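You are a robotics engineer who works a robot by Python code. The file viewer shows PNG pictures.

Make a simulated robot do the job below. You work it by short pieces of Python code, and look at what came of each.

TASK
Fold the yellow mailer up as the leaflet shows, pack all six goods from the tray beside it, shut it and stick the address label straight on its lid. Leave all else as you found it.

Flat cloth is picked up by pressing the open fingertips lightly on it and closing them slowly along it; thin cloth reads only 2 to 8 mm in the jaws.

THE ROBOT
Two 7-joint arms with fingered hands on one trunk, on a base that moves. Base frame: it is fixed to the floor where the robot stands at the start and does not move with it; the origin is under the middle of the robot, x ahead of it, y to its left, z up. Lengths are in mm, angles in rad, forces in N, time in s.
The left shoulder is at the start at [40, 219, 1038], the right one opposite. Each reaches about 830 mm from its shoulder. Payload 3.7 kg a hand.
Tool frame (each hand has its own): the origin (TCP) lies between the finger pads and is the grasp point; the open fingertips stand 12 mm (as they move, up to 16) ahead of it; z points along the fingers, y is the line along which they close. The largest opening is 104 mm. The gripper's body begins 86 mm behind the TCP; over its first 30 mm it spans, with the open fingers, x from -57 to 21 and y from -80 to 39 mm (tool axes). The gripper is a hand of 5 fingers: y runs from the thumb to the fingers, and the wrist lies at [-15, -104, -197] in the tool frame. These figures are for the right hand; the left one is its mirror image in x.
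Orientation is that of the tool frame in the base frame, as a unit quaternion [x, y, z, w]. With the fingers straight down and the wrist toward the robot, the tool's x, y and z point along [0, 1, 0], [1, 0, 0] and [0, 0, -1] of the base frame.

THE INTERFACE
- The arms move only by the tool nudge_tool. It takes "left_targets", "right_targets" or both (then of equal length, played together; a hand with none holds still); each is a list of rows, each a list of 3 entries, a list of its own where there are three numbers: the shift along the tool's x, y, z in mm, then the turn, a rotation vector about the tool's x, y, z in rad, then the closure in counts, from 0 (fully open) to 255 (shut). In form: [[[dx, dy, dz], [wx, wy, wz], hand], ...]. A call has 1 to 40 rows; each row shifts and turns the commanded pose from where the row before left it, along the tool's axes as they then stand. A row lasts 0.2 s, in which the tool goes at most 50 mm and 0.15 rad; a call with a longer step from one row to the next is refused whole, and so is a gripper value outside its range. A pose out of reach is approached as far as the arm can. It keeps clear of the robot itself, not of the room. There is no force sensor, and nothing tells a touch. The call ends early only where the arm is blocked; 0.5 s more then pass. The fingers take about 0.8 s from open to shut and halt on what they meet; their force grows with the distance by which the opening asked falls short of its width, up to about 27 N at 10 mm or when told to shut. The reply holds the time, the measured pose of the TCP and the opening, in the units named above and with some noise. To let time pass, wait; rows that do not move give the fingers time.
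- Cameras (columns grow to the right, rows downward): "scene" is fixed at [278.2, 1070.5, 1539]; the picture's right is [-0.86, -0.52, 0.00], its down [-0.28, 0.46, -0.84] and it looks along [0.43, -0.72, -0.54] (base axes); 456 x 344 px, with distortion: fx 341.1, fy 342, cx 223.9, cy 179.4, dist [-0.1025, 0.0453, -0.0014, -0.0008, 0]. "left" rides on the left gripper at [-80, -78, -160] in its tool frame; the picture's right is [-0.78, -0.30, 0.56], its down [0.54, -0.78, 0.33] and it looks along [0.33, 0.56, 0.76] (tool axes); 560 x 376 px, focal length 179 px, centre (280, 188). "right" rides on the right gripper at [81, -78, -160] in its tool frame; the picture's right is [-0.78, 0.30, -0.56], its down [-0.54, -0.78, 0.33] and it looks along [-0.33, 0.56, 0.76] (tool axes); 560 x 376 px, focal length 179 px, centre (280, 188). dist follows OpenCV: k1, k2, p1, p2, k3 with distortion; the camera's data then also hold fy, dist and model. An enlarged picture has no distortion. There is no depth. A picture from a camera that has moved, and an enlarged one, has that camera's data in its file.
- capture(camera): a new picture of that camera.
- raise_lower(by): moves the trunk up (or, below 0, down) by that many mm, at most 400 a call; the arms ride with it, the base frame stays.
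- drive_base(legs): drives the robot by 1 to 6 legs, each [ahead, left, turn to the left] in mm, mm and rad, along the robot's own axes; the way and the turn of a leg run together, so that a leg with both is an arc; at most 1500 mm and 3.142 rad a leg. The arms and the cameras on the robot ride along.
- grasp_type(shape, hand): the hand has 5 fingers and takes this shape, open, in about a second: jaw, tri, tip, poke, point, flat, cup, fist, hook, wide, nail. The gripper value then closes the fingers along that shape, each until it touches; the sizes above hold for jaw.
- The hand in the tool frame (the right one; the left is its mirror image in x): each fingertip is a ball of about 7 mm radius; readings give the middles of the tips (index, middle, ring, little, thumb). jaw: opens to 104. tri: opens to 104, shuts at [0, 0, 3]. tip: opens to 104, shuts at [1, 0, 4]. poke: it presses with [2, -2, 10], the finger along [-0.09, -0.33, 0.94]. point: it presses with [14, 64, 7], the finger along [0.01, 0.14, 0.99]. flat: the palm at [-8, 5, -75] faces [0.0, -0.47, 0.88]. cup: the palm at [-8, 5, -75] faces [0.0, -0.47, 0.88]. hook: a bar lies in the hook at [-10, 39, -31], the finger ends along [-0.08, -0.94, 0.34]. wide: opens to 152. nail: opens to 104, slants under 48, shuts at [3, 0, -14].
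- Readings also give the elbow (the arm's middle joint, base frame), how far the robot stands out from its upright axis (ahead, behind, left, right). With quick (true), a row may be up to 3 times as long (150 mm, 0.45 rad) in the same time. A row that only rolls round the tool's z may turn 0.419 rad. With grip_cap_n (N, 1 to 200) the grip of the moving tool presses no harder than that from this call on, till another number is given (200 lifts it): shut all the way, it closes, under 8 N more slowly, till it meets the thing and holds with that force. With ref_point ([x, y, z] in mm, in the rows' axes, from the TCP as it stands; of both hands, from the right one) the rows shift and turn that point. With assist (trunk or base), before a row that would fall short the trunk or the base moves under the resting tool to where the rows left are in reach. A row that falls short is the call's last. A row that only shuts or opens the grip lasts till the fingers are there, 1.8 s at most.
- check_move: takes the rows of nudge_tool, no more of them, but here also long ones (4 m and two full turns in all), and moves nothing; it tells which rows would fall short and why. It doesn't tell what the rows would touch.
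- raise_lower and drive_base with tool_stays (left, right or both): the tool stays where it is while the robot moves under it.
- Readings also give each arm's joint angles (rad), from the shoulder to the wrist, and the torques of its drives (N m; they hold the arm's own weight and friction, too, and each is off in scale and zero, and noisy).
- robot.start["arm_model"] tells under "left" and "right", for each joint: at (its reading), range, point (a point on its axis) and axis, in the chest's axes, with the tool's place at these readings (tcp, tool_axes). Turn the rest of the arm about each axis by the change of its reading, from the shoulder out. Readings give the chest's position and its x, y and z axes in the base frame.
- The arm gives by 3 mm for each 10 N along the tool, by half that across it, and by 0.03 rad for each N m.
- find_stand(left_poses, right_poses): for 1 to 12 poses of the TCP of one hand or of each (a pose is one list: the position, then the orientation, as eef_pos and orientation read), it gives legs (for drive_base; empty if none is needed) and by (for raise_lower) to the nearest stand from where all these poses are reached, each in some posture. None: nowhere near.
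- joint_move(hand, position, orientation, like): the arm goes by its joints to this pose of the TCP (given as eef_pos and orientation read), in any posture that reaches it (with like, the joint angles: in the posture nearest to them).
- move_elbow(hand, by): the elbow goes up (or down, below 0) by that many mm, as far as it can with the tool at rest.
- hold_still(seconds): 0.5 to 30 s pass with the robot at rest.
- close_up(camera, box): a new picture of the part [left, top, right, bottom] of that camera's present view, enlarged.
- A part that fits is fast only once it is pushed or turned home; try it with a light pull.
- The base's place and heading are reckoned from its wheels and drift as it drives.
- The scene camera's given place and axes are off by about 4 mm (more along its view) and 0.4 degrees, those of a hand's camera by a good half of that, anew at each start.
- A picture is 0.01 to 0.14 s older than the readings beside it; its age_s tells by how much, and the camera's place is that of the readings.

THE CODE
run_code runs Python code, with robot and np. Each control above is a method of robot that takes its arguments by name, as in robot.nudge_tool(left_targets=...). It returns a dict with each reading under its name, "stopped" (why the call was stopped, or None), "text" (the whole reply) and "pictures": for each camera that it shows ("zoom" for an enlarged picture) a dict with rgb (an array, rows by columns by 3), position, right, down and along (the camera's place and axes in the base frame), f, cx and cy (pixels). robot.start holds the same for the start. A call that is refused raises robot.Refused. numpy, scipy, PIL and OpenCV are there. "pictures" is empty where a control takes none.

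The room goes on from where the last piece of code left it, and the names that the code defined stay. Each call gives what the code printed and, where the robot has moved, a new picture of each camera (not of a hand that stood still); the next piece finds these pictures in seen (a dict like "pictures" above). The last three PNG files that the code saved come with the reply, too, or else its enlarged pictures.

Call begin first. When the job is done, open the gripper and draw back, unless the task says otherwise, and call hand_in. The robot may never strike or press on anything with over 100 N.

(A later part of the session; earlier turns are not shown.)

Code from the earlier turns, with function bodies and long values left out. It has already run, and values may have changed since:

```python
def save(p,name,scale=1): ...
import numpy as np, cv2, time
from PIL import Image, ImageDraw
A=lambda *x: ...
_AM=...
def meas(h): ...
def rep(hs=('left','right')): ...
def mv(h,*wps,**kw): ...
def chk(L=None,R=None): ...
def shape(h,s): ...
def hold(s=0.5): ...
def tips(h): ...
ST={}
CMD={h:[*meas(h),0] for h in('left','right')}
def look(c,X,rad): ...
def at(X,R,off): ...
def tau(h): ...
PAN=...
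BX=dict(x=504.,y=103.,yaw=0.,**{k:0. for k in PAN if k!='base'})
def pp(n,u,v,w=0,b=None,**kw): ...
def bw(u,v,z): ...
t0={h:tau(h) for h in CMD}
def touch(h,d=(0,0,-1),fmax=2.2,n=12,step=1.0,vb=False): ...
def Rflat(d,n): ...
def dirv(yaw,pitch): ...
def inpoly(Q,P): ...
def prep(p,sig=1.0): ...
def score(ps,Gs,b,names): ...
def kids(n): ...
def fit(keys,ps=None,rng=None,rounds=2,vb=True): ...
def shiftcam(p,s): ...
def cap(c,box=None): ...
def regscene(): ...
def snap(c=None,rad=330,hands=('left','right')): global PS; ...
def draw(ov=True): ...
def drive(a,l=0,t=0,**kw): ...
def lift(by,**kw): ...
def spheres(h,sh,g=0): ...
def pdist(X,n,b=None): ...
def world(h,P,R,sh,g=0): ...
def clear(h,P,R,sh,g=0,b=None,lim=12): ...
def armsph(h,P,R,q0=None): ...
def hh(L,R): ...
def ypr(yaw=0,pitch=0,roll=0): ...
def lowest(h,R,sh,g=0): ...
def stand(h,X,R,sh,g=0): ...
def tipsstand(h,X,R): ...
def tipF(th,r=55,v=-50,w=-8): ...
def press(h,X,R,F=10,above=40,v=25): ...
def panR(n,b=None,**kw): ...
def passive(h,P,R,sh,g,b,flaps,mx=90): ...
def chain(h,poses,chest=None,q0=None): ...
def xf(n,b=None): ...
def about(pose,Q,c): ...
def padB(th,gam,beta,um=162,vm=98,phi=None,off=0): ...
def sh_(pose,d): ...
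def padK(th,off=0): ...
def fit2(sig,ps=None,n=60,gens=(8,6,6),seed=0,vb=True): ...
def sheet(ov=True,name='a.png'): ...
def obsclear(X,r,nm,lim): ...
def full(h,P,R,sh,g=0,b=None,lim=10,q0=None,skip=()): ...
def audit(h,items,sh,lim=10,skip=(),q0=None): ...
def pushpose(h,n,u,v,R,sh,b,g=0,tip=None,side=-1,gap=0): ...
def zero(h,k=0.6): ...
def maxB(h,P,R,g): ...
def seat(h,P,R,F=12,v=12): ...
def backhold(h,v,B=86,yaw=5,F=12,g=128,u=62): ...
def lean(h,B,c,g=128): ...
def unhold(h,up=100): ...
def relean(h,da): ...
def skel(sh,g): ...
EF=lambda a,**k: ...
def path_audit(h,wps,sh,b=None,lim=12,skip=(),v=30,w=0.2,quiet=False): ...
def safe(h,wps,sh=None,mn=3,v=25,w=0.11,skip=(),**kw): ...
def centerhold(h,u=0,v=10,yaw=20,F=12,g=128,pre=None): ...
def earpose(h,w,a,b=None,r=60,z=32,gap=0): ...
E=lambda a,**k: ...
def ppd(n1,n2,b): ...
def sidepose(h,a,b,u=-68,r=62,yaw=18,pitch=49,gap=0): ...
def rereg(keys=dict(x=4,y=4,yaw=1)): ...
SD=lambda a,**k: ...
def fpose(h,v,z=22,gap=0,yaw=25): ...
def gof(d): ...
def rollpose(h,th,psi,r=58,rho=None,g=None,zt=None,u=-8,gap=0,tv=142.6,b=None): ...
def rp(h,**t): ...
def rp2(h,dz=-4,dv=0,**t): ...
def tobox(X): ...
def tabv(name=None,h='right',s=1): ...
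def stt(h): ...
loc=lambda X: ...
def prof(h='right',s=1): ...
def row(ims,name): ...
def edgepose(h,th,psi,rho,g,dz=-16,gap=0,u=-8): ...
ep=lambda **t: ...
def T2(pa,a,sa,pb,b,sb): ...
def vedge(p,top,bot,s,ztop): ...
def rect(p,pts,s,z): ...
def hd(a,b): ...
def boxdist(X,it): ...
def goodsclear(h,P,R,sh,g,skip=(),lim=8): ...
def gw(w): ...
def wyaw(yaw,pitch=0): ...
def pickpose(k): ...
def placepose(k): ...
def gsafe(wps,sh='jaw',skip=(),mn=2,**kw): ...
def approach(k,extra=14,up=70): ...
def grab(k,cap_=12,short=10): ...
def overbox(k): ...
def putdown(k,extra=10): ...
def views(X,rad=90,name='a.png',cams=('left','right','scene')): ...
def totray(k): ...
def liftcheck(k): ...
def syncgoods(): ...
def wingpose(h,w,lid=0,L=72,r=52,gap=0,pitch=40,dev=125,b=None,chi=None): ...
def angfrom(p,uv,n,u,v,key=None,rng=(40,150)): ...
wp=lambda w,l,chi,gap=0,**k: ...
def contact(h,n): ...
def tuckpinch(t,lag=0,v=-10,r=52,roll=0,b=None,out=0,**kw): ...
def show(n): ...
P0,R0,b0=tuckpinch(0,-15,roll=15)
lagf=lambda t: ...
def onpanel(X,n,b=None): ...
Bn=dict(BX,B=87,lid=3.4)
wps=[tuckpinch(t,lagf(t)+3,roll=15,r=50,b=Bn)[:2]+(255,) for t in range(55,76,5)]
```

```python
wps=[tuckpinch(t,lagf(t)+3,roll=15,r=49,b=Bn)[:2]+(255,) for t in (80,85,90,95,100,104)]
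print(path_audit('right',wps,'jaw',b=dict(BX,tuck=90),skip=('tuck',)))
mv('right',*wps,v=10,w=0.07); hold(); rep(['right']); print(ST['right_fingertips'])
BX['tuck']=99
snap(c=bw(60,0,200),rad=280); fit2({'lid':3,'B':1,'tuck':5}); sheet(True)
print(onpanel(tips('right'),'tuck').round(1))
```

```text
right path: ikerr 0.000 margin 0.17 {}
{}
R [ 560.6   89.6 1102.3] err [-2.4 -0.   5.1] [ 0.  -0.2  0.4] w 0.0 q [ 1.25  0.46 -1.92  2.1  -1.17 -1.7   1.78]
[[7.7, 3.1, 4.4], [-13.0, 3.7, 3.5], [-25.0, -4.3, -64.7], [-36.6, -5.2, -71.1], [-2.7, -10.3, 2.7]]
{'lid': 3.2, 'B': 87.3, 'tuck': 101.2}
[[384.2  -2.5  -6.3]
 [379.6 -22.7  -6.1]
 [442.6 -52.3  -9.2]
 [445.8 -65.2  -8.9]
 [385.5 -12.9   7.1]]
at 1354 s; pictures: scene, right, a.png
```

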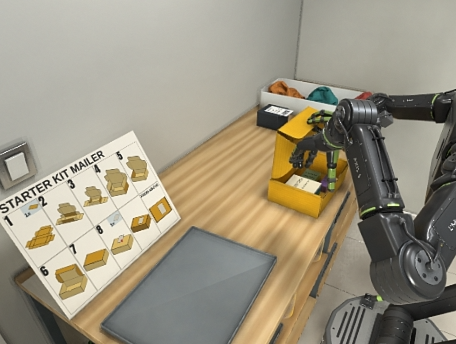

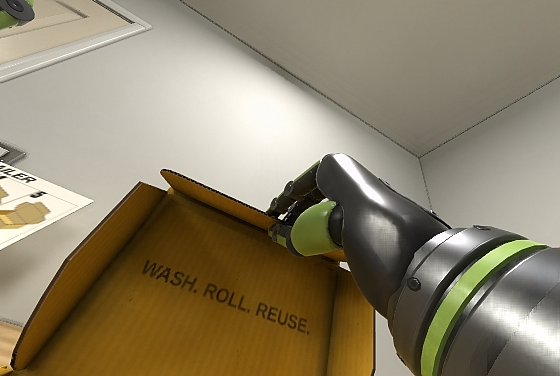

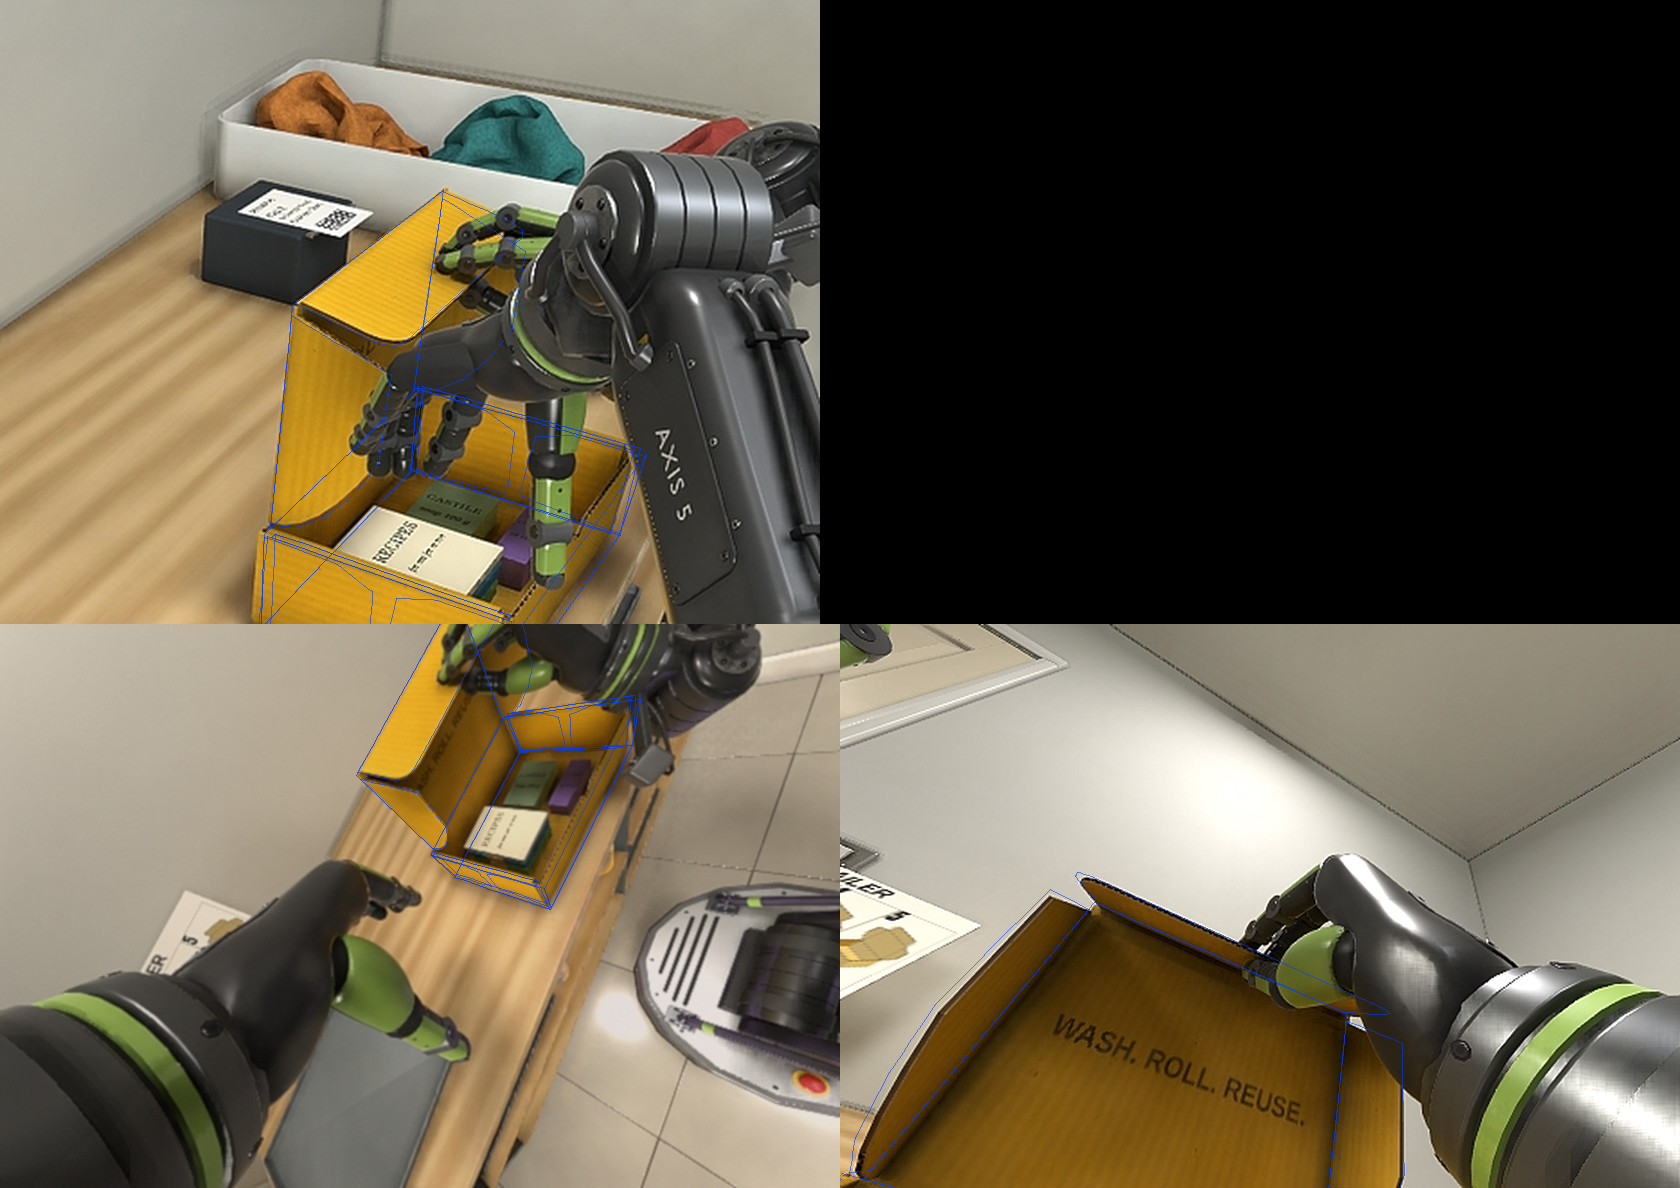

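```python
wps=[tuckpinch(t,lagf(t)+3,roll=15,r=50,b=Bn)[:2]+(255,) for t in (95,85,75,66)]
mv('right',*wps,v=12,w=0.1); hold(); rep(['right'])
P,R,_=CMD['right']
mv('right',(P,R,gw(45))); hold()
mv('right',(P-R.apply(A(0,0,70)),R,gw(45)),v=20,grip_cap_n=200); hold()
BX['tuck']=64
snap(c=bw(60,0,200),rad=280); fit2({'x':1,'y':1,'yaw':.5,'lid':3,'B':1,'tuck':5,'wL':2,'wR':2}); sheet(True)
```

```text
R [ 565.4   89.7 1130.9] err [ 0.4  0.2 -0.1] [-0.1  0.   0.1] w 0.0 q [ 1.34  0.48 -1.56  2.35 -0.42 -1.7   1.59]
STOP None | clock: 1361.0
left_eef_pos: [447.2, 358.9, 1088.9]
left_orientation: [0.899, 0.438, -0.001, -0.001]
left_width: 102.9
left_shape: jaw
left_fingertips: [[-6.3, 54.3, 5.0], [10.8, 58.9, 3.3], [28.3, 60.3, 0.8], [43.9, 55.7, -18.2], [-0.5, -58.4, 1.9]]
left_joint angles: [0.866, 1.29, -0.284, 2.267, 1.676, -1.517, 0.222]
left_joint torques: [7.54, 6.35, 4.34, 0.19, -0.08, 0.64, 0.05]
left_elbow: [208.5, 620.1, 1124.3]
right_eef_pos: [520.7, 80.1, 1153.2]
right_orientation: [0.567, 0.629, 0.438, 0.3
R [ 520.7   80.1 1153.2] err [17.1  5.3 -8.1] [ 0.   0.1 -0.2] w 44.2 q [ 1.39  0.44 -1.55  2.51 -0.38 -1.88  1.52]
Traceback (most recent call last):
  File "code169", line 5, in <module>
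    mv('right',(P-R.apply(A(0,0,70)),R,gw(45)),v=20,grip_cap_n=200); hold()
    ~~^^^^^^^^^^^^^^^^^^^^^^^^^^^^^^^^^^^^^^^^^^^^^^^^^^^^^^^^^^^^^
Halt
at 1361 s; pictures: scene, right
```

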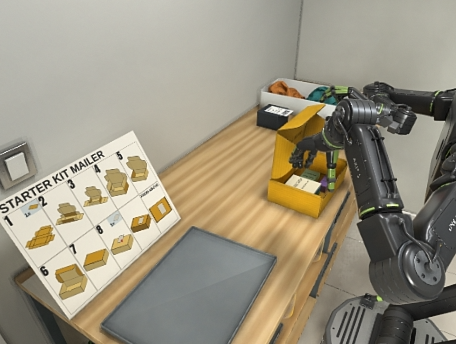

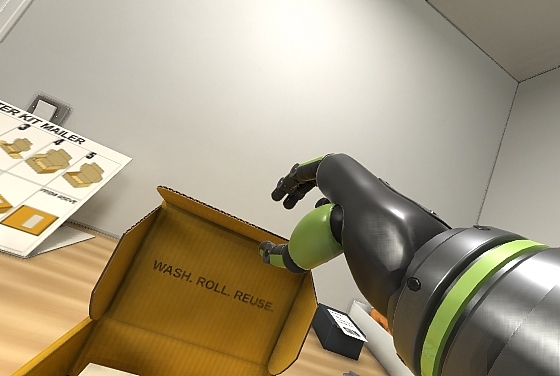

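```python
hold(); BX['tuck']=62
snap(c=bw(60,0,180),rad=280); fit2({'x':1,'y':1,'yaw':.5,'lid':3,'B':1,'tuck':5,'wL':2,'wR':2}); sheet(True)
for n in ['lid','tuck','wL','F','B','iL','oL','sL']: print(n,PAN[n])
```

```text
{'x': 531.2, 'y': 102.1, 'yaw': -2.6, 'lid': 2.0, 'B': 89.5, 'tuck': 66.4, 'wL': 95.1, 'wR': 93.4}
lid ('B', (165, 0), (0, -1), [(165, -121.5), (334, -121.5), (334, 121.5), (165, 121.5)])
tuck ('lid', (334, 0), (0, -1), [(334, -118), (390, -118), (401, -113), (405, -102), (405, 102), (401, 113), (390, 118), (334, 118)])
wL ('lid', (0, 121.5), (1, 0), [(168, 121.5), (172, 140), (188, 160), (212, 178), (238, 190.5), (303, 190.5), (327, 121.5)])
F ('base', (-86.5, 0), (0, 1), [(-86.5, -130.5), (-86.5, 130.5), (-163, 130.5), (-163, -130.5)])
B ('base', (86.5, 0), (0, -1), [(86.5, -130.5), (165, -130.5), (165, 130.5), (86.5, 130.5)])
iL ('sL', (0, 218.5), (1, 0), [(-84, 218.5), (84, 218.5), (80.5, 294.5), (-80.5, 294.5)])
oL ('base', (0, 133.5), (1, 0), [(-87, 133.5), (87, 133.5), (87, 212.5), (-87, 212.5)])
sL ('oL', (0, 212.5), (1, 0), [(-84, 212.5), (84, 212.5), (84, 218.5), (-84, 218.5)])
at 1361 s; pictures: scene, a.png
```

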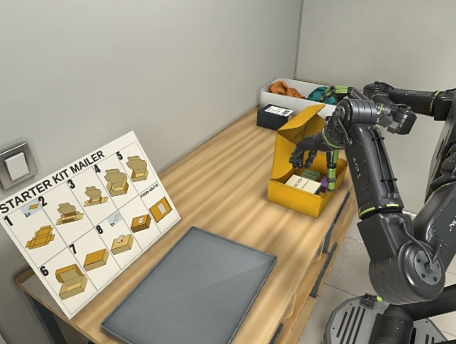

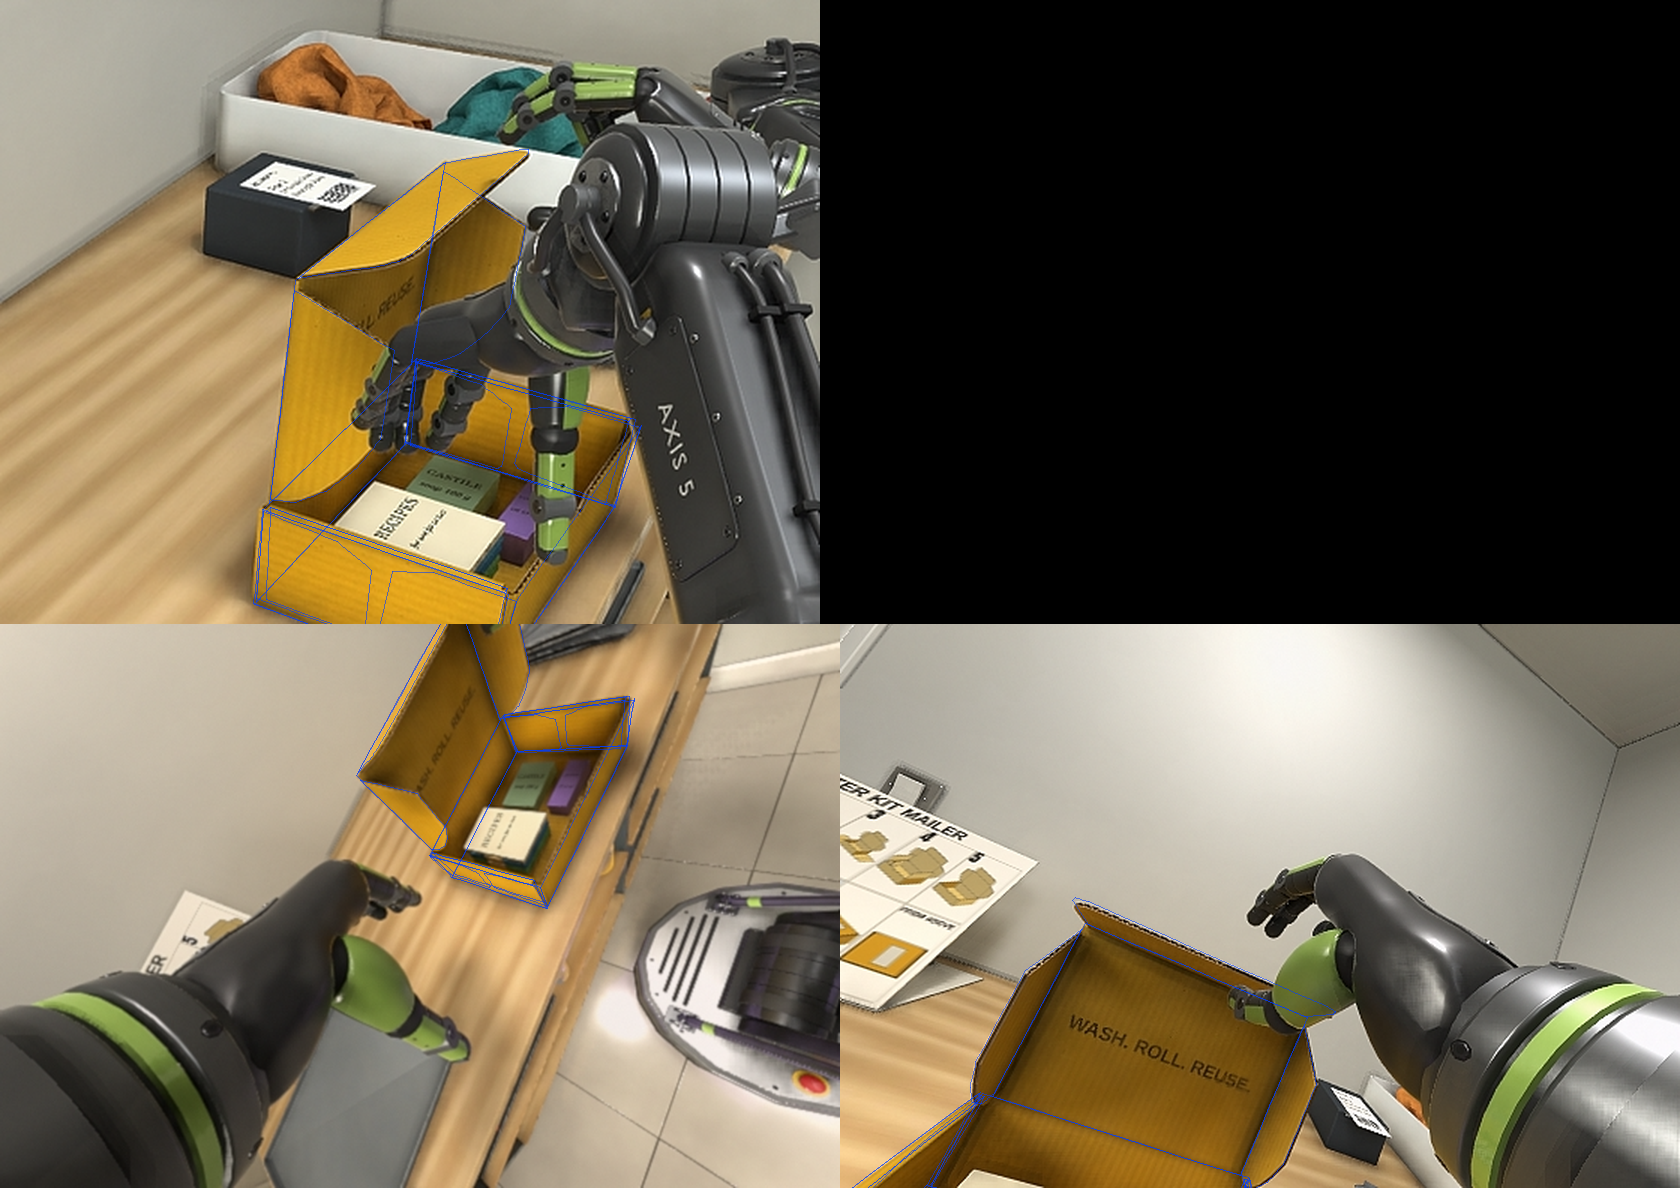

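```python
def lam(b=None):
    b=BX if b is None else b; return b['lid']+b['B']-90
def blam(l,t=None,b=None):
    b=dict(BX if b is None else b); b['lid']=l-(b['B']-90)
    if t is not None: b['tuck']=t
    return b
def ftip(g): return A(-11,59+(7-59)*g/255,4)
def lidpose(l,L,ph,g=0,v=0,gap=0,yaw=0,roll=0,b=None):
    b=blam(l,None,b); R=ypr(yaw,ph,roll); P=at(pp('lid',165+L,v,-8.1-gap,b),R,ftip(g)); return P,R,b
print(lam())
for ph0 in (-10,0,8):
    print('ph0',ph0)
    it=[]
    for l in (1.5,15,30,45,60,72):
        ph=ph0+(10-ph0)*l/72; L=148-7*np.radians(l-(ph-ph0))
        P,R,b=lidpose(l,L,ph); it.append((l,P,R,0,b))
    audit('right',it,'jaw',lim=12)
```

```text
1.4796354357922183
ph0 -10
1.5 OK m0.03 el1.62 lid:-3(index2) tuck:-3(index2)
15 OK m0.03 el1.81 lid:-1(index3) tuck:1(index2)
30 OK m0.03 el2.00 lid:0(index3) tuck:5(index2)
45 OK m0.03 el2.16 lid:0(index3) tuck:10(index2)
60 OK m0.03 el2.27 lid:0(middle3)
72 OK m0.03 el2.32 lid:0(middle3)
ph0 0
1.5 OK m0.04 el1.79 lid:-7(index2) tuck:-7(index2)
15 OK m0.03 el1.93 lid:-2(index2) tuck:-2(index2)
30 OK m0.03 el2.07 lid:0(index3) tuck:3(index2)
45 OK m0.03 el2.19 lid:0(index3) tuck:8(index2)
60 OK m0.03 el2.28 lid:0(middle3)
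72 OK m0.03 el2.32 lid:0(middle3)
ph0 8
1.5 OK m0.07 el1.90 lid:-7(index2) tuck:-9(index2)
15 OK m0.03 el2.01 lid:-5(index2) tuck:-5(index2)
30 OK m0.03 el2.13 lid:-1(index3) tuck:1(index2)
45 OK m0.03 el2.22 lid:0(index3) tuck:7(index2)
60 OK m0.03 el2.29 lid:0(middle3)
72 OK m0.03 el2.32 lid:0(middle3)
at 1361 s; pictures: none, as the robot has not moved
```

```python
print(_AM['right']['rng'].round(2).tolist(), ST['chest position'])
def marg(h,poses,chest=None):
    o=chain(h,poses,chest); m=_AM[h]['rng']
    return [(round(e,3),round(float(mm),2),int(np.minimum(q-m[:,0],m[:,1]-q).argmin())) for q,e,mm in o]
for yaw,roll in [(0,0),(0,8),(0,15),(10,8),(15,0)]:
    poses=[]
    for l,ph in ((1.5,-8),(30,0),(72,10),(35,-10),(67,22),(90,22)):
        poses.append(lidpose(l,140,ph,yaw=yaw,roll=roll)[:2])
    print(yaw,roll,marg('right',poses))
    print(chk(R=[(A(520,60,1200),ypr(yaw,30,roll),0)]+[p+(0,) for p in poses])[:300])
for yaw,pitch in [(-90,0),(-90,15),(-90,25),(-80,15)]:
    R=ypr(yaw,pitch); P=bw(98,0,50)
    print(yaw,pitch,R.as_matrix().round(2).tolist()); audit('left',[(67,P,R,0,blam(67,100)),(35,P,R,0,blam(35,66))],'jaw',lim=25)
```

```text
[[-1.15, 2.97], [-0.4, 2.57], [-2.57, 2.57], [0.03, 2.51], [-2.86, 2.86], [-2.01, 2.01], [-3.0, 3.0]] [91.7, 96.5, 1170.1]
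0 0 [(0.0, 0.05, 5), (0.0, 0.05, 5), (0.001, 0.06, 5), (0.0, 0.23, 5), (0.0, 0.06, 5), (0.001, 0.05, 5)]
every row is in reach
right fingertips at the last pose, as now bent (base frame): [[451.0, 124.0, 937.0], [450.0, 107.0, 937.0], [394.0, 93.0, 979.0], [389.0, 82.0, 984.0], [395.0, 118.0, 916.0]]
0 8 [(0.0, 0.05, 5), (0.0, 0.05, 5), (0.001, 0.05, 5), (0.0, 0.22, 5), (0.001, 0.05, 5), (0.0, 0.05, 5)]
every row is in reach
right fingertips at the last pose, as now bent (base frame): [[450.0, 124.0, 940.0], [450.0, 106.0, 938.0], [395.0, 85.0, 976.0], [390.0, 73.0, 981.0], [394.0, 118.0, 917.0]]
0 15 [(0.001, 0.11, 5), (0.0, 0.05, 5), (0.003, 0.05, 3), (0.0, 0.17, 5), (0.032, 0.05, 3), (0.001, 0.05, 3)]
right hand would fall short: row 1 (row 1: joint 4 at its end (1 is at the shoulder); short by 48.0 mm and 0.541 rad; another posture of the arm reaches the last pose; with assist the robot looks for a place from which the rows are in reach)
right fingertips at the last pose, as now bent (base frame
10 8 [(0.0, 0.18, 5), (0.0, 0.11, 5), (0.01, 0.05, 3), (0.0, 0.08, 5), (0.059, 0.05, 3), (0.032, 0.05, 3)]
right hand would fall short: row 1, 6, 7 (row 1: joint 4 at its end (1 is at the shoulder); short by 50.0 mm and 0.576 rad; another posture of the arm reaches the last pose; with assist the robot looks for a place from which the rows are in reach)
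right fingertips at the last pose, as now bent (base
15 0 [(0.0, 0.16, 5), (0.0, 0.1, 5), (0.0, 0.05, 5), (0.0, 0.1, 5), (0.042, 0.05, 3), (0.018, 0.05, 3)]
right hand would fall short: row 1 (row 1: joint 4 at its end (1 is at the shoulder); short by 50.0 mm and 0.593 rad; another posture of the arm reaches the last pose; with assist the robot looks for a place from which the rows are in reach)
right fingertips at the last pose, as now bent (base frame
-90 0 [[1.0, -0.05, 0.0], [-0.05, -1.0, -0.0], [0.0, 0.0, -1.0]]
67 OK m0.57 el1.15 B:-7(index2) lid:-7(index2)
35 OK m0.57 el1.15 B:-7(index2) lid:-8(cam) tuck:-5(cam) wL:-4(fore)
-90 15 [[1.0, -0.04, -0.01], [-0.05, -0.96, -0.26], [0.0, 0.26, -0.97]]
67 OK m0.66 el1.15 B:-5(index2) lid:-5(index2)
35 OK m0.66 el1.15 B:-5(index2) lid:-19(cam) tuck:9(cam) wL:-19(cam)
-90 25 [[1.0, -0.04, -0.02], [-0.05, -0.91, -0.42], [0.0, 0.42, -0.91]]
67 OK m0.69 el1.12 base:16(thumb3) B:-5(thumb1) lid:-5(thumb1) table:16(thumb3)
35 OK m0.69 el1.12 base:16(thumb3) B:-5(thumb1) lid:-5(thumb1) wL:1(cam) table:16(thumb3)
-80 15 [[0.99, 0.12, 0.03], [0.13, -0.96, -0.26], [-0.0, 0.26, -0.97]]
67 OK m0.73 el1.32 base:23(thumb3) B:-10(thumb2) lid:-9(thumb2)
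35 OK m0.73 el1.32 base:23(thumb3) B:-10(thumb2) lid:-19(cam) tuck:0(cam) wL:-15(cam)
at 1361 s; pictures: scene
```

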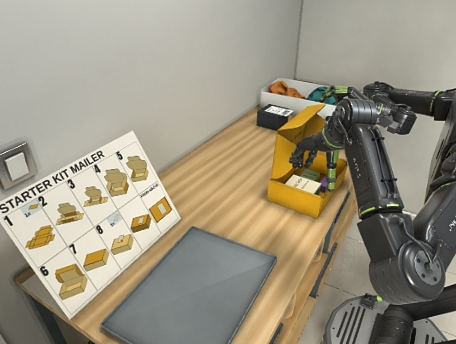

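```python
show('fk'); show('ik')
poses=[lidpose(l,140,ph)[:2] for l,ph in ((1.5,-8),(30,0),(72,10),(35,-10),(67,25),(90,22))]
pl=[(bw(104,0,50),ypr(-90,5)),(bw(125,0,150),ypr(-90,5))]
c0=A(ST['chest position'])
for d in [(0,0,0),(-30,0,0),(-30,-50,0),(-30,-50,80),(-30,0,80),(0,0,100),(-20,-30,140),(-50,-50,60),(-50,0,0),(-30,-50,-60)]:
    dd=A(d)
    f=lambda h,ps:[(round(float(e),3),round(float(mm),2),round(float(q[3]),2)) for q,e,mm in chain(h,[(P-dd,R) for P,R in ps])]
    print(d,f('right',poses),'|',f('left',pl))
```

```text
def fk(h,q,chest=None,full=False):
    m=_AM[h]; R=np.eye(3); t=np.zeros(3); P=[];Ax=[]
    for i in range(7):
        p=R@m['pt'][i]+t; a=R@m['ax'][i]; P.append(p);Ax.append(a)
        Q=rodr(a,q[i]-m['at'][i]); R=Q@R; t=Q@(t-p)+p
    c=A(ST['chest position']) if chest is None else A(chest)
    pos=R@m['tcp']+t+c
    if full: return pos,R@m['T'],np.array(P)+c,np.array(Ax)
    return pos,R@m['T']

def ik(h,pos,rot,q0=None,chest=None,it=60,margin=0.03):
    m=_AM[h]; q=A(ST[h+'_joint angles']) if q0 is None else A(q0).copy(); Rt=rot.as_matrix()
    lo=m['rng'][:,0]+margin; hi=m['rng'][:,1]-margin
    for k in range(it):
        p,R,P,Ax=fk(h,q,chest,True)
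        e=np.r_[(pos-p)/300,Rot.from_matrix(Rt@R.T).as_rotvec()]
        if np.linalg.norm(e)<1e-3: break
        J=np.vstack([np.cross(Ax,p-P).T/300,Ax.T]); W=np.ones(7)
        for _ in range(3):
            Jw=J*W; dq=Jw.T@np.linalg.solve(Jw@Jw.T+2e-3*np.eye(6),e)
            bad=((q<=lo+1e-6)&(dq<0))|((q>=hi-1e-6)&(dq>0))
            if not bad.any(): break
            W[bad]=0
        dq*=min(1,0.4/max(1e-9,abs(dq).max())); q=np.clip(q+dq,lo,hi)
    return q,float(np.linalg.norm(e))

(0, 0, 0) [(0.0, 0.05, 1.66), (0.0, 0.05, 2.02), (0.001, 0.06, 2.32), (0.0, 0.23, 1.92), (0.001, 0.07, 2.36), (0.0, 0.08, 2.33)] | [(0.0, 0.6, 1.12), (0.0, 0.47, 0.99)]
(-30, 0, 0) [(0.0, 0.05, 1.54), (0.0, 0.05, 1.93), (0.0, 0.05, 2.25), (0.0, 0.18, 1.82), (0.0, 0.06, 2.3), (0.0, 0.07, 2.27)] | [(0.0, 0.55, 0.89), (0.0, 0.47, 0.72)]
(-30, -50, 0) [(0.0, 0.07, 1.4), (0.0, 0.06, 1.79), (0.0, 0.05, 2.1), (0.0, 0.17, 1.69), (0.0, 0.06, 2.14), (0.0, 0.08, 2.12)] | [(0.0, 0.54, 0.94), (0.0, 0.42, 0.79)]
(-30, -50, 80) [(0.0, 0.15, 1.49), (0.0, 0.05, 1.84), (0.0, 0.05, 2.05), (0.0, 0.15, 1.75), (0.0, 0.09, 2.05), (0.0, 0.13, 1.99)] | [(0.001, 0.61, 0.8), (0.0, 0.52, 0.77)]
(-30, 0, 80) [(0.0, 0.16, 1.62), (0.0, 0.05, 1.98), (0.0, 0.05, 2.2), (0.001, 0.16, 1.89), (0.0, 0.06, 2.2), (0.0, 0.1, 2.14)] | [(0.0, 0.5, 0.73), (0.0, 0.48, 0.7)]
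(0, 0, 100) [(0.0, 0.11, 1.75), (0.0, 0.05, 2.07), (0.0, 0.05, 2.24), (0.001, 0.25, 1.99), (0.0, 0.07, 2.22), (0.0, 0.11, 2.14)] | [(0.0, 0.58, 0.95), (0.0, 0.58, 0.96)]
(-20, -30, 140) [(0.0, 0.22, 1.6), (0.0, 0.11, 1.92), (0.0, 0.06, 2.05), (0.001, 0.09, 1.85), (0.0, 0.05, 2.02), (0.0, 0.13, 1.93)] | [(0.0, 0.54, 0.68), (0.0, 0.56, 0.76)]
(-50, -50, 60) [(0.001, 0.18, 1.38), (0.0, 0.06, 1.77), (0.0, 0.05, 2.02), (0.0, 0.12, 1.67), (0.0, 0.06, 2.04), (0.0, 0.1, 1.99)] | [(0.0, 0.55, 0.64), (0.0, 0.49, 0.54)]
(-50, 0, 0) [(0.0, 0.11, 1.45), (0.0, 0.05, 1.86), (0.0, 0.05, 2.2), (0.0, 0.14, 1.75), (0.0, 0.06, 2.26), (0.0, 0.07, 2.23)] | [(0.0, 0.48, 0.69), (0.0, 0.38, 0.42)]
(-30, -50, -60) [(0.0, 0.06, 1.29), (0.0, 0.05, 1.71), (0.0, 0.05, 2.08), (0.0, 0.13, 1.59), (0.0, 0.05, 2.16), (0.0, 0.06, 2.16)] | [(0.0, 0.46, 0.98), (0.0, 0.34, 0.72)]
at 1361 s; pictures: none, as the robot has not moved
```

```python
P,R,g=CMD['right']
for dz in (0,20,40,60,80): print(dz,clear('right',P+A(0,0,dz),R,'jaw',g,lim=30))
lift(80); 
shape('right','jaw'); hold(1.0)
P1,R1,b1=lidpose(lam(),150,-8,gap=12)
wps=[(A(560,90,1240),ypr(0,30),0),(P1+A(0,0,95),R1,0)]
safe('right',wps,sh='jaw',mn=8,v=30,w=0.12); zero('right'); rep(); print(ST['right_elbow'],ST['right_fingertips'])
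snap(c=bw(60,0,180),rad=280); fit2({'x':1.5,'y':1,'yaw':.5,'lid':2,'B':1.5,'F':1.5,'tuck':3,'wL':2,'wR':2}); sheet(True)
```

```text
0 {}
20 {}
40 {}
60 {}
80 {}
lift None [92.9, 95.8, 1232.4]
right path: ikerr 0.001 margin 0.03 {}
L [ 447.7  359.3 1151.7] err [0.  0.1 0. ] [0. 0. 0.] w 102.9 q [ 0.86  1.28 -0.27  2.27  1.68 -1.52  0.22]
R [ 578.9  111.4 1197.2] err [ 0.7  0.2 -0.4] [-0. -0.  0.] w 97.2 q [ 1.84  0.22 -1.34  1.55  1.32 -1.76  1.32]
[433.0, -172.5, 1317.6] [[6.3, 57.3, 2.7], [-10.2, 59.0, 4.1], [-27.0, 59.7, 0.4], [-43.0, 54.6, -17.3], [0.2, -58.3, 1.9]]
{'x': 532.1, 'y': 101.2, 'yaw': -2.6, 'lid': 2.9, 'B': 89.0, 'F': 86.1, 'tuck': 65.2, 'wL': 95.2, 'wR': 95.2}
at 1370 s; pictures: scene, right, left, a.png
```

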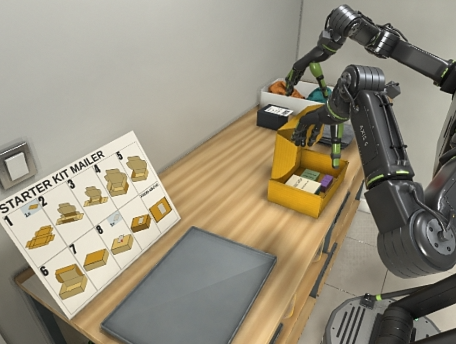

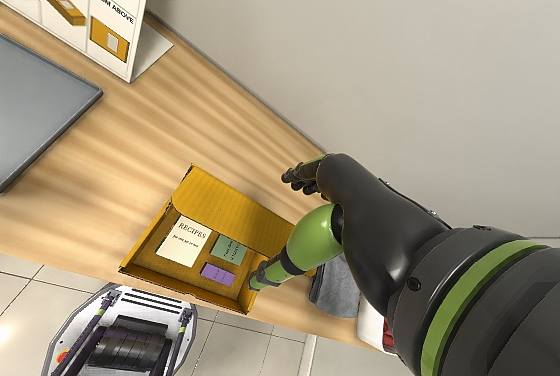

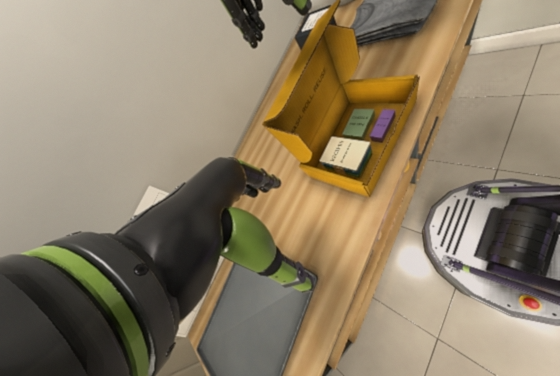

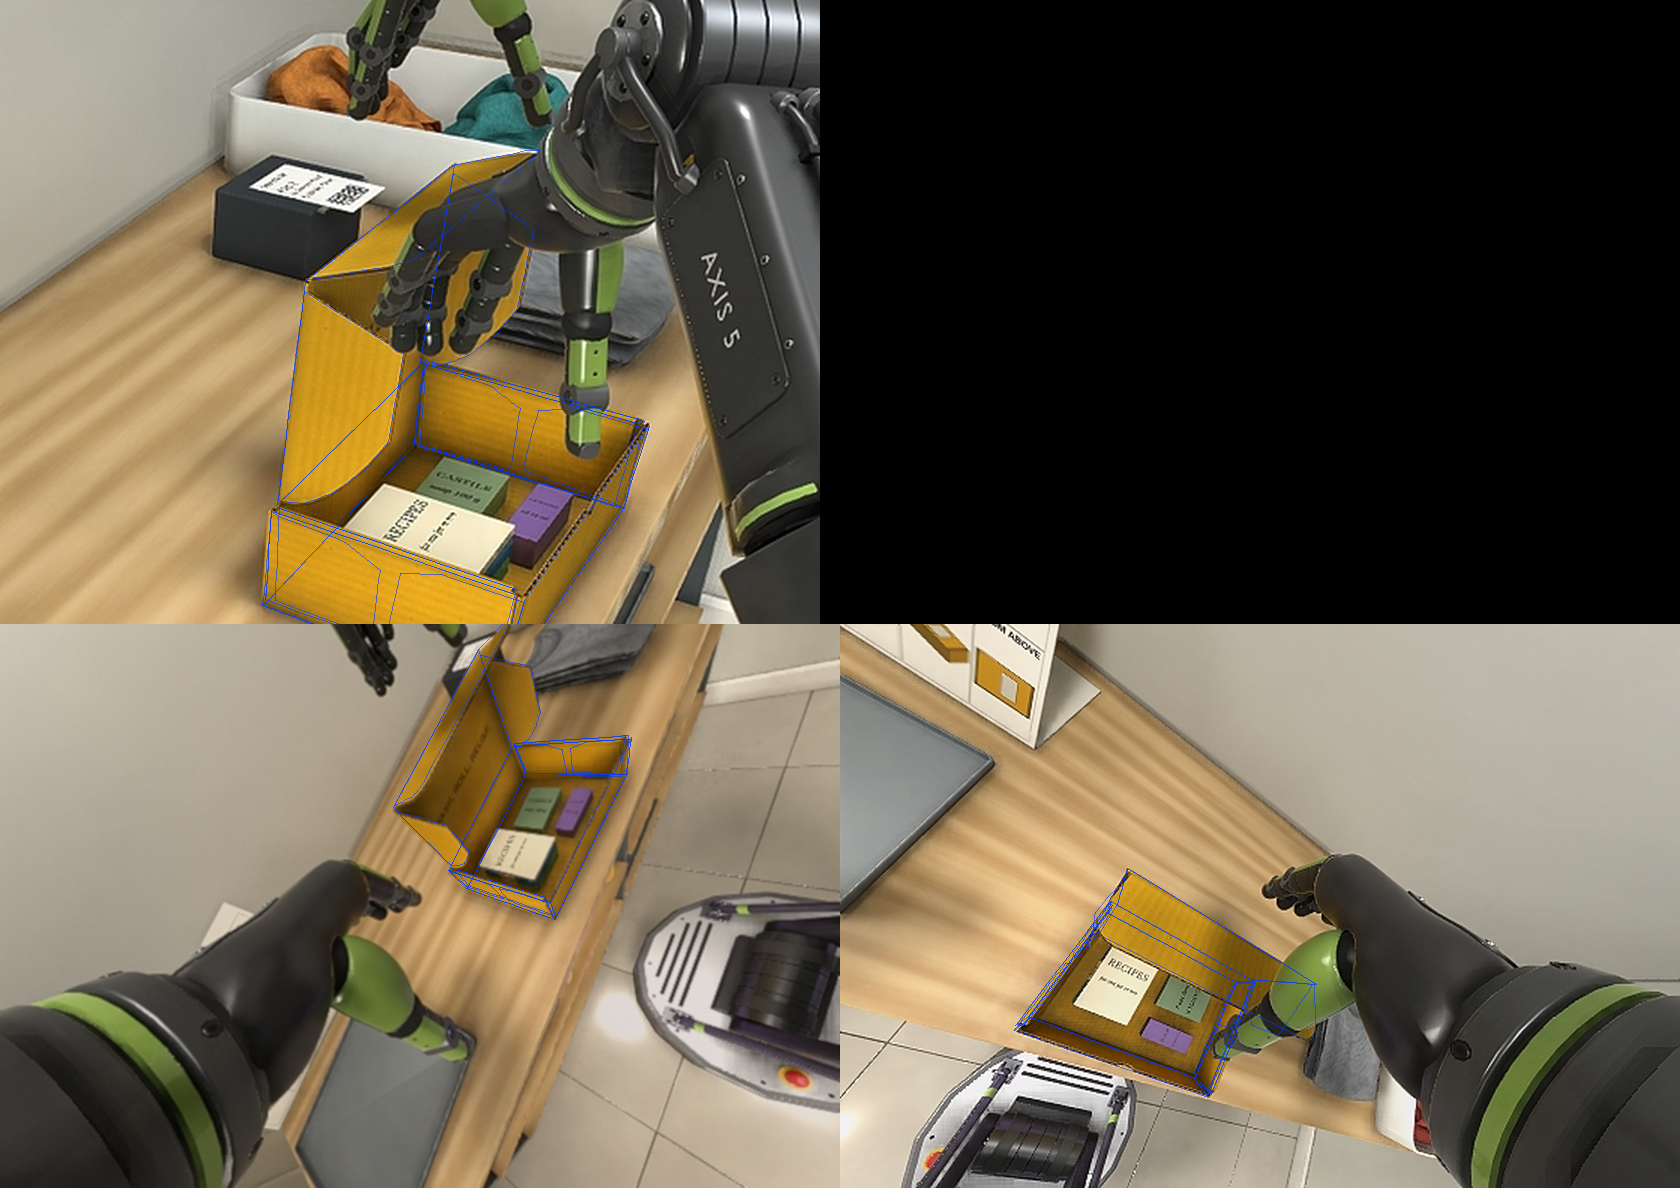

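```python
def stage1(l,gap=0):
    ph=-8+18*l/72; L=152-7*np.radians(l-(ph+8)); P,R,b=lidpose(l,L,ph,v=8,gap=gap); return (P,R,0)
mv('right',stage1(lam(),10),v=20)
mv('right',stage1(lam(),2),*[stage1(l) for l in (6,10,14,18,22,26,29,32)],v=12,w=0.08); hold(); rep(['right']); print(ST['right_fingertips'])
BX.update(blam(33))
snap(c=bw(20,0,120),rad=250); fit2({'x':2,'y':1,'yaw':.5,'lid':3,'B':1,'tuck':2,'wL':2,'wR':2}); sheet(True)
```

```text
R [ 489.3  120.7 1076.3] err [-0.4 -1.5  1. ] [-0.2  0.2  0. ] w 96.8 q [ 1.7   0.24 -1.54  2.08  1.09 -1.75  1.84]
[[5.7, 59.0, 2.8], [-11.4, 60.5, 4.2], [-27.0, 59.7, 0.4], [-43.0, 54.6, -17.3], [0.2, -58.3, 1.9]]
{'x': 508.0, 'y': 100.8, 'yaw': 1.9, 'lid': 21.8, 'B': 90.6, 'tuck': 63.2, 'wL': 93.5, 'wR': 95.2}
at 1377 s; pictures: scene, right, a.png
```

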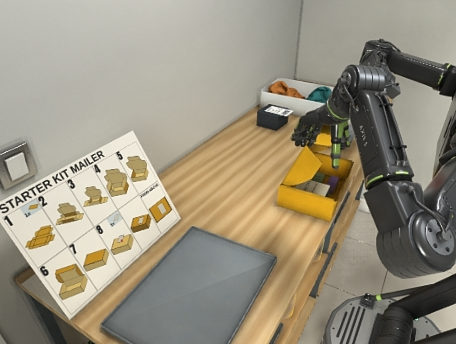

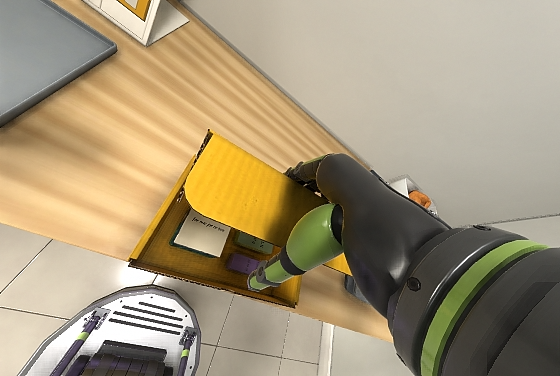

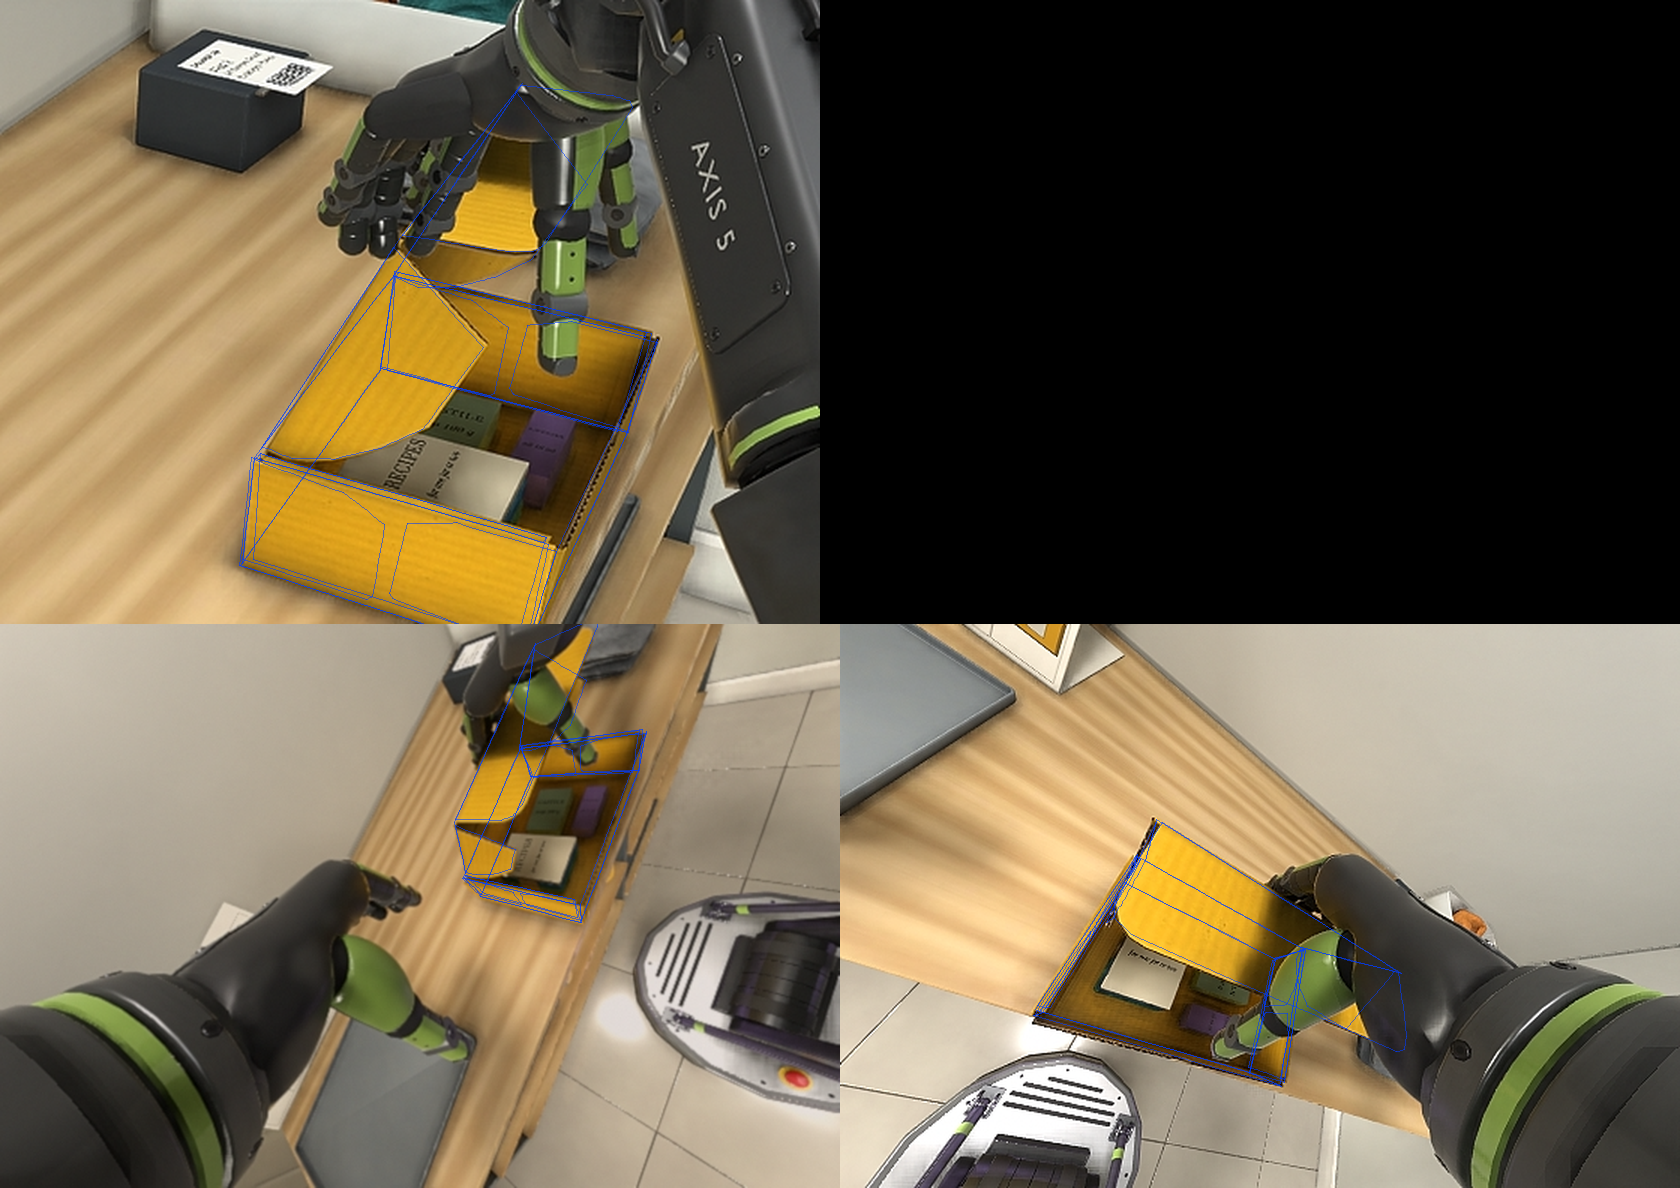

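```python
ims=[]
for c,X,r in (('scene',bw(65,122,85),35),('scene',bw(65,-122,85),35),('left',bw(65,122,85),45),('right',bw(65,122,85),45),('left',bw(65,-122,85),45),('right',bw(-88,100,20),70)):
    p=look(c,X,r); ims.append(Image.fromarray(p['rgb']).resize((int(p['rgb'].shape[1]*420/p['rgb'].shape[0]),420),Image.LANCZOS))
row(ims[:3],'a.png'); row(ims[3:],'b.png')
print(onpanel(tips('right'),'lid').round(1)); print(clear('right',*meas('right'),'jaw',0))
```

```text
[[304.7  21.6  -9.4]
 [303.3   4.4  -9.1]
 [307.7 -11.1  -8.7]
 [326.5 -26.6  -9.6]
 [350.5  25.2  98.6]]
{'lid': (-0.3, 'middle3'), 'tuck': (2.8, 'index2')}
at 1380 s; pictures: a.png, b.png
```

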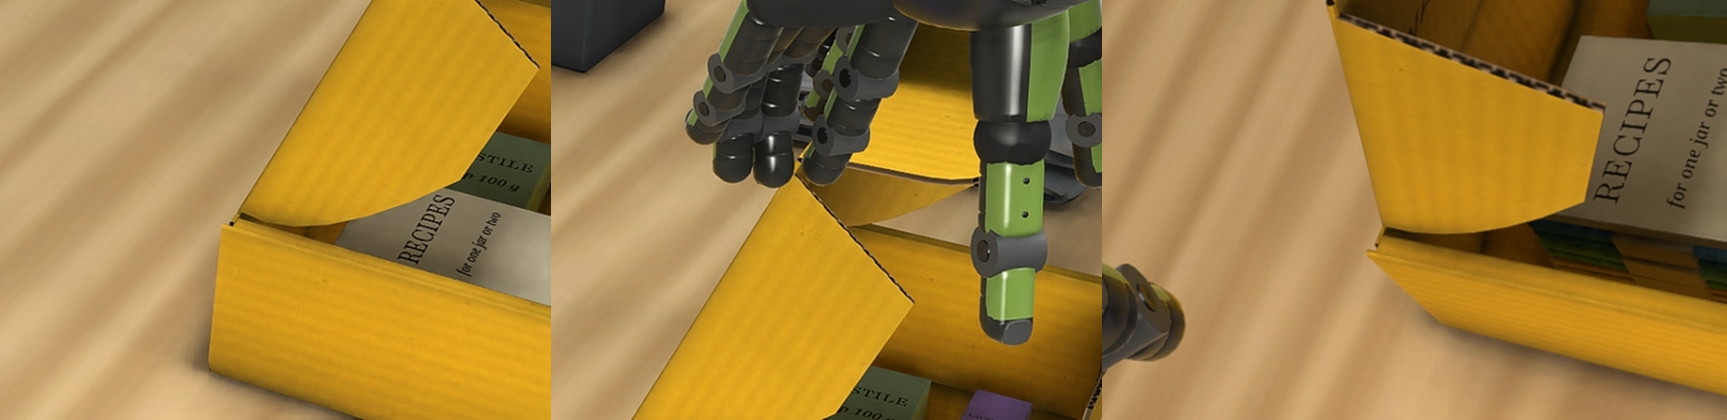

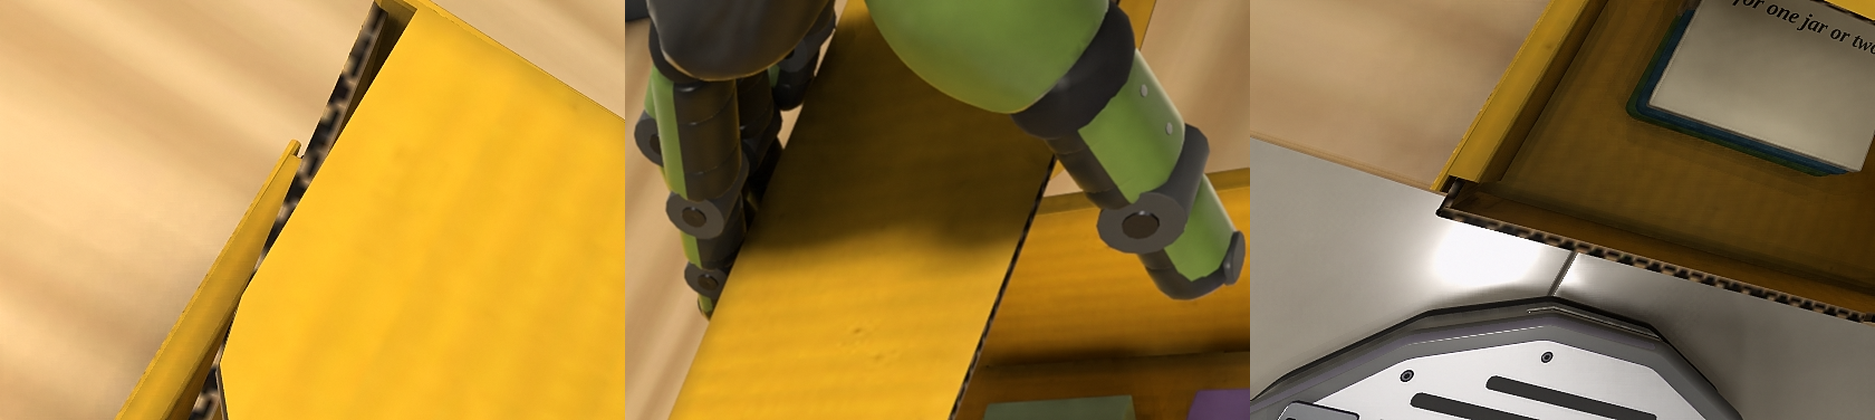

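```python
wps=[(A(400,335,1010),ypr(-42,10),0)]
print(hh((*wps[0][:2],'jaw',0),(*CMD['right'][:2],'jaw',0)))
safe('left',wps,sh='jaw',mn=15,v=35); zero('left')
snap(c=bw(20,0,120),rad=250); fit2({'x':1.5,'y':1,'yaw':.5,'lid':2,'B':1,'F':1.5,'tuck':2,'wL':2,'wR':2}); sheet(True)
p=look('left',bw(55,-122,90),55); save(p,'b.png',2)
```

```text
(149, 'palm', 'cam')
left path: ikerr 0.060 margin 0.03 {}
left hand would fall short: row 1 (row 1: joint 4 at its end (1 is at the shoulder); short by 39.0 mm and 0.052 rad; the last pose is in reach with the trunk moved by -150.0 mm; with assist the robot looks for a place from which the rows are in reach)
left fingertips at the last pose, as now bent (base frame): [[436.0, 295.0, 1016.0], [451.0, 305.0, 1017.0], [462.0, 318.0, 1021.0], [466.0, 334.0, 1038.0], [355.0, 372.0, 998.0]]
Traceback (most recent call last):
  File "code177", line 3, in <module>
    safe('left',wps,sh='jaw',mn=15,v=35); zero('left')
    ~~~~^^^^^^^^^^^^^^^^^^^^^^^^^^^^^^^^
Halt: reach
at 1382 s; pictures: scene
```

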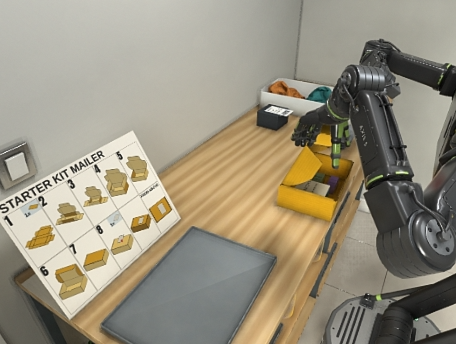

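```python
wps=[(A(415,325,1010),ypr(-78,10),0)]
print(hh((*wps[0][:2],'jaw',0),(*CMD['right'][:2],'jaw',0)))
safe('left',wps,sh='jaw',mn=15,v=35); zero('left')
snap(c=bw(20,0,120),rad=250); fit2({'x':1.5,'y':1,'yaw':.5,'lid':2,'B':1,'F':1.5,'tuck':2,'wL':2,'wR':2}); sheet(True)
p=look('left',bw(55,-122,90),55); save(p,'b.png',2)
```

```text
(133, 'middle2', 'thumb3')
left path: ikerr 0.001 margin 0.21 {}
{'x': 507.4, 'y': 99.6, 'yaw': 3.7, 'lid': 25.4, 'B': 87.9, 'F': 85.6, 'tuck': 62.9, 'wL': 95.3, 'wR': 94.5}
at 1389 s; pictures: scene, left, a.png, b.png
```

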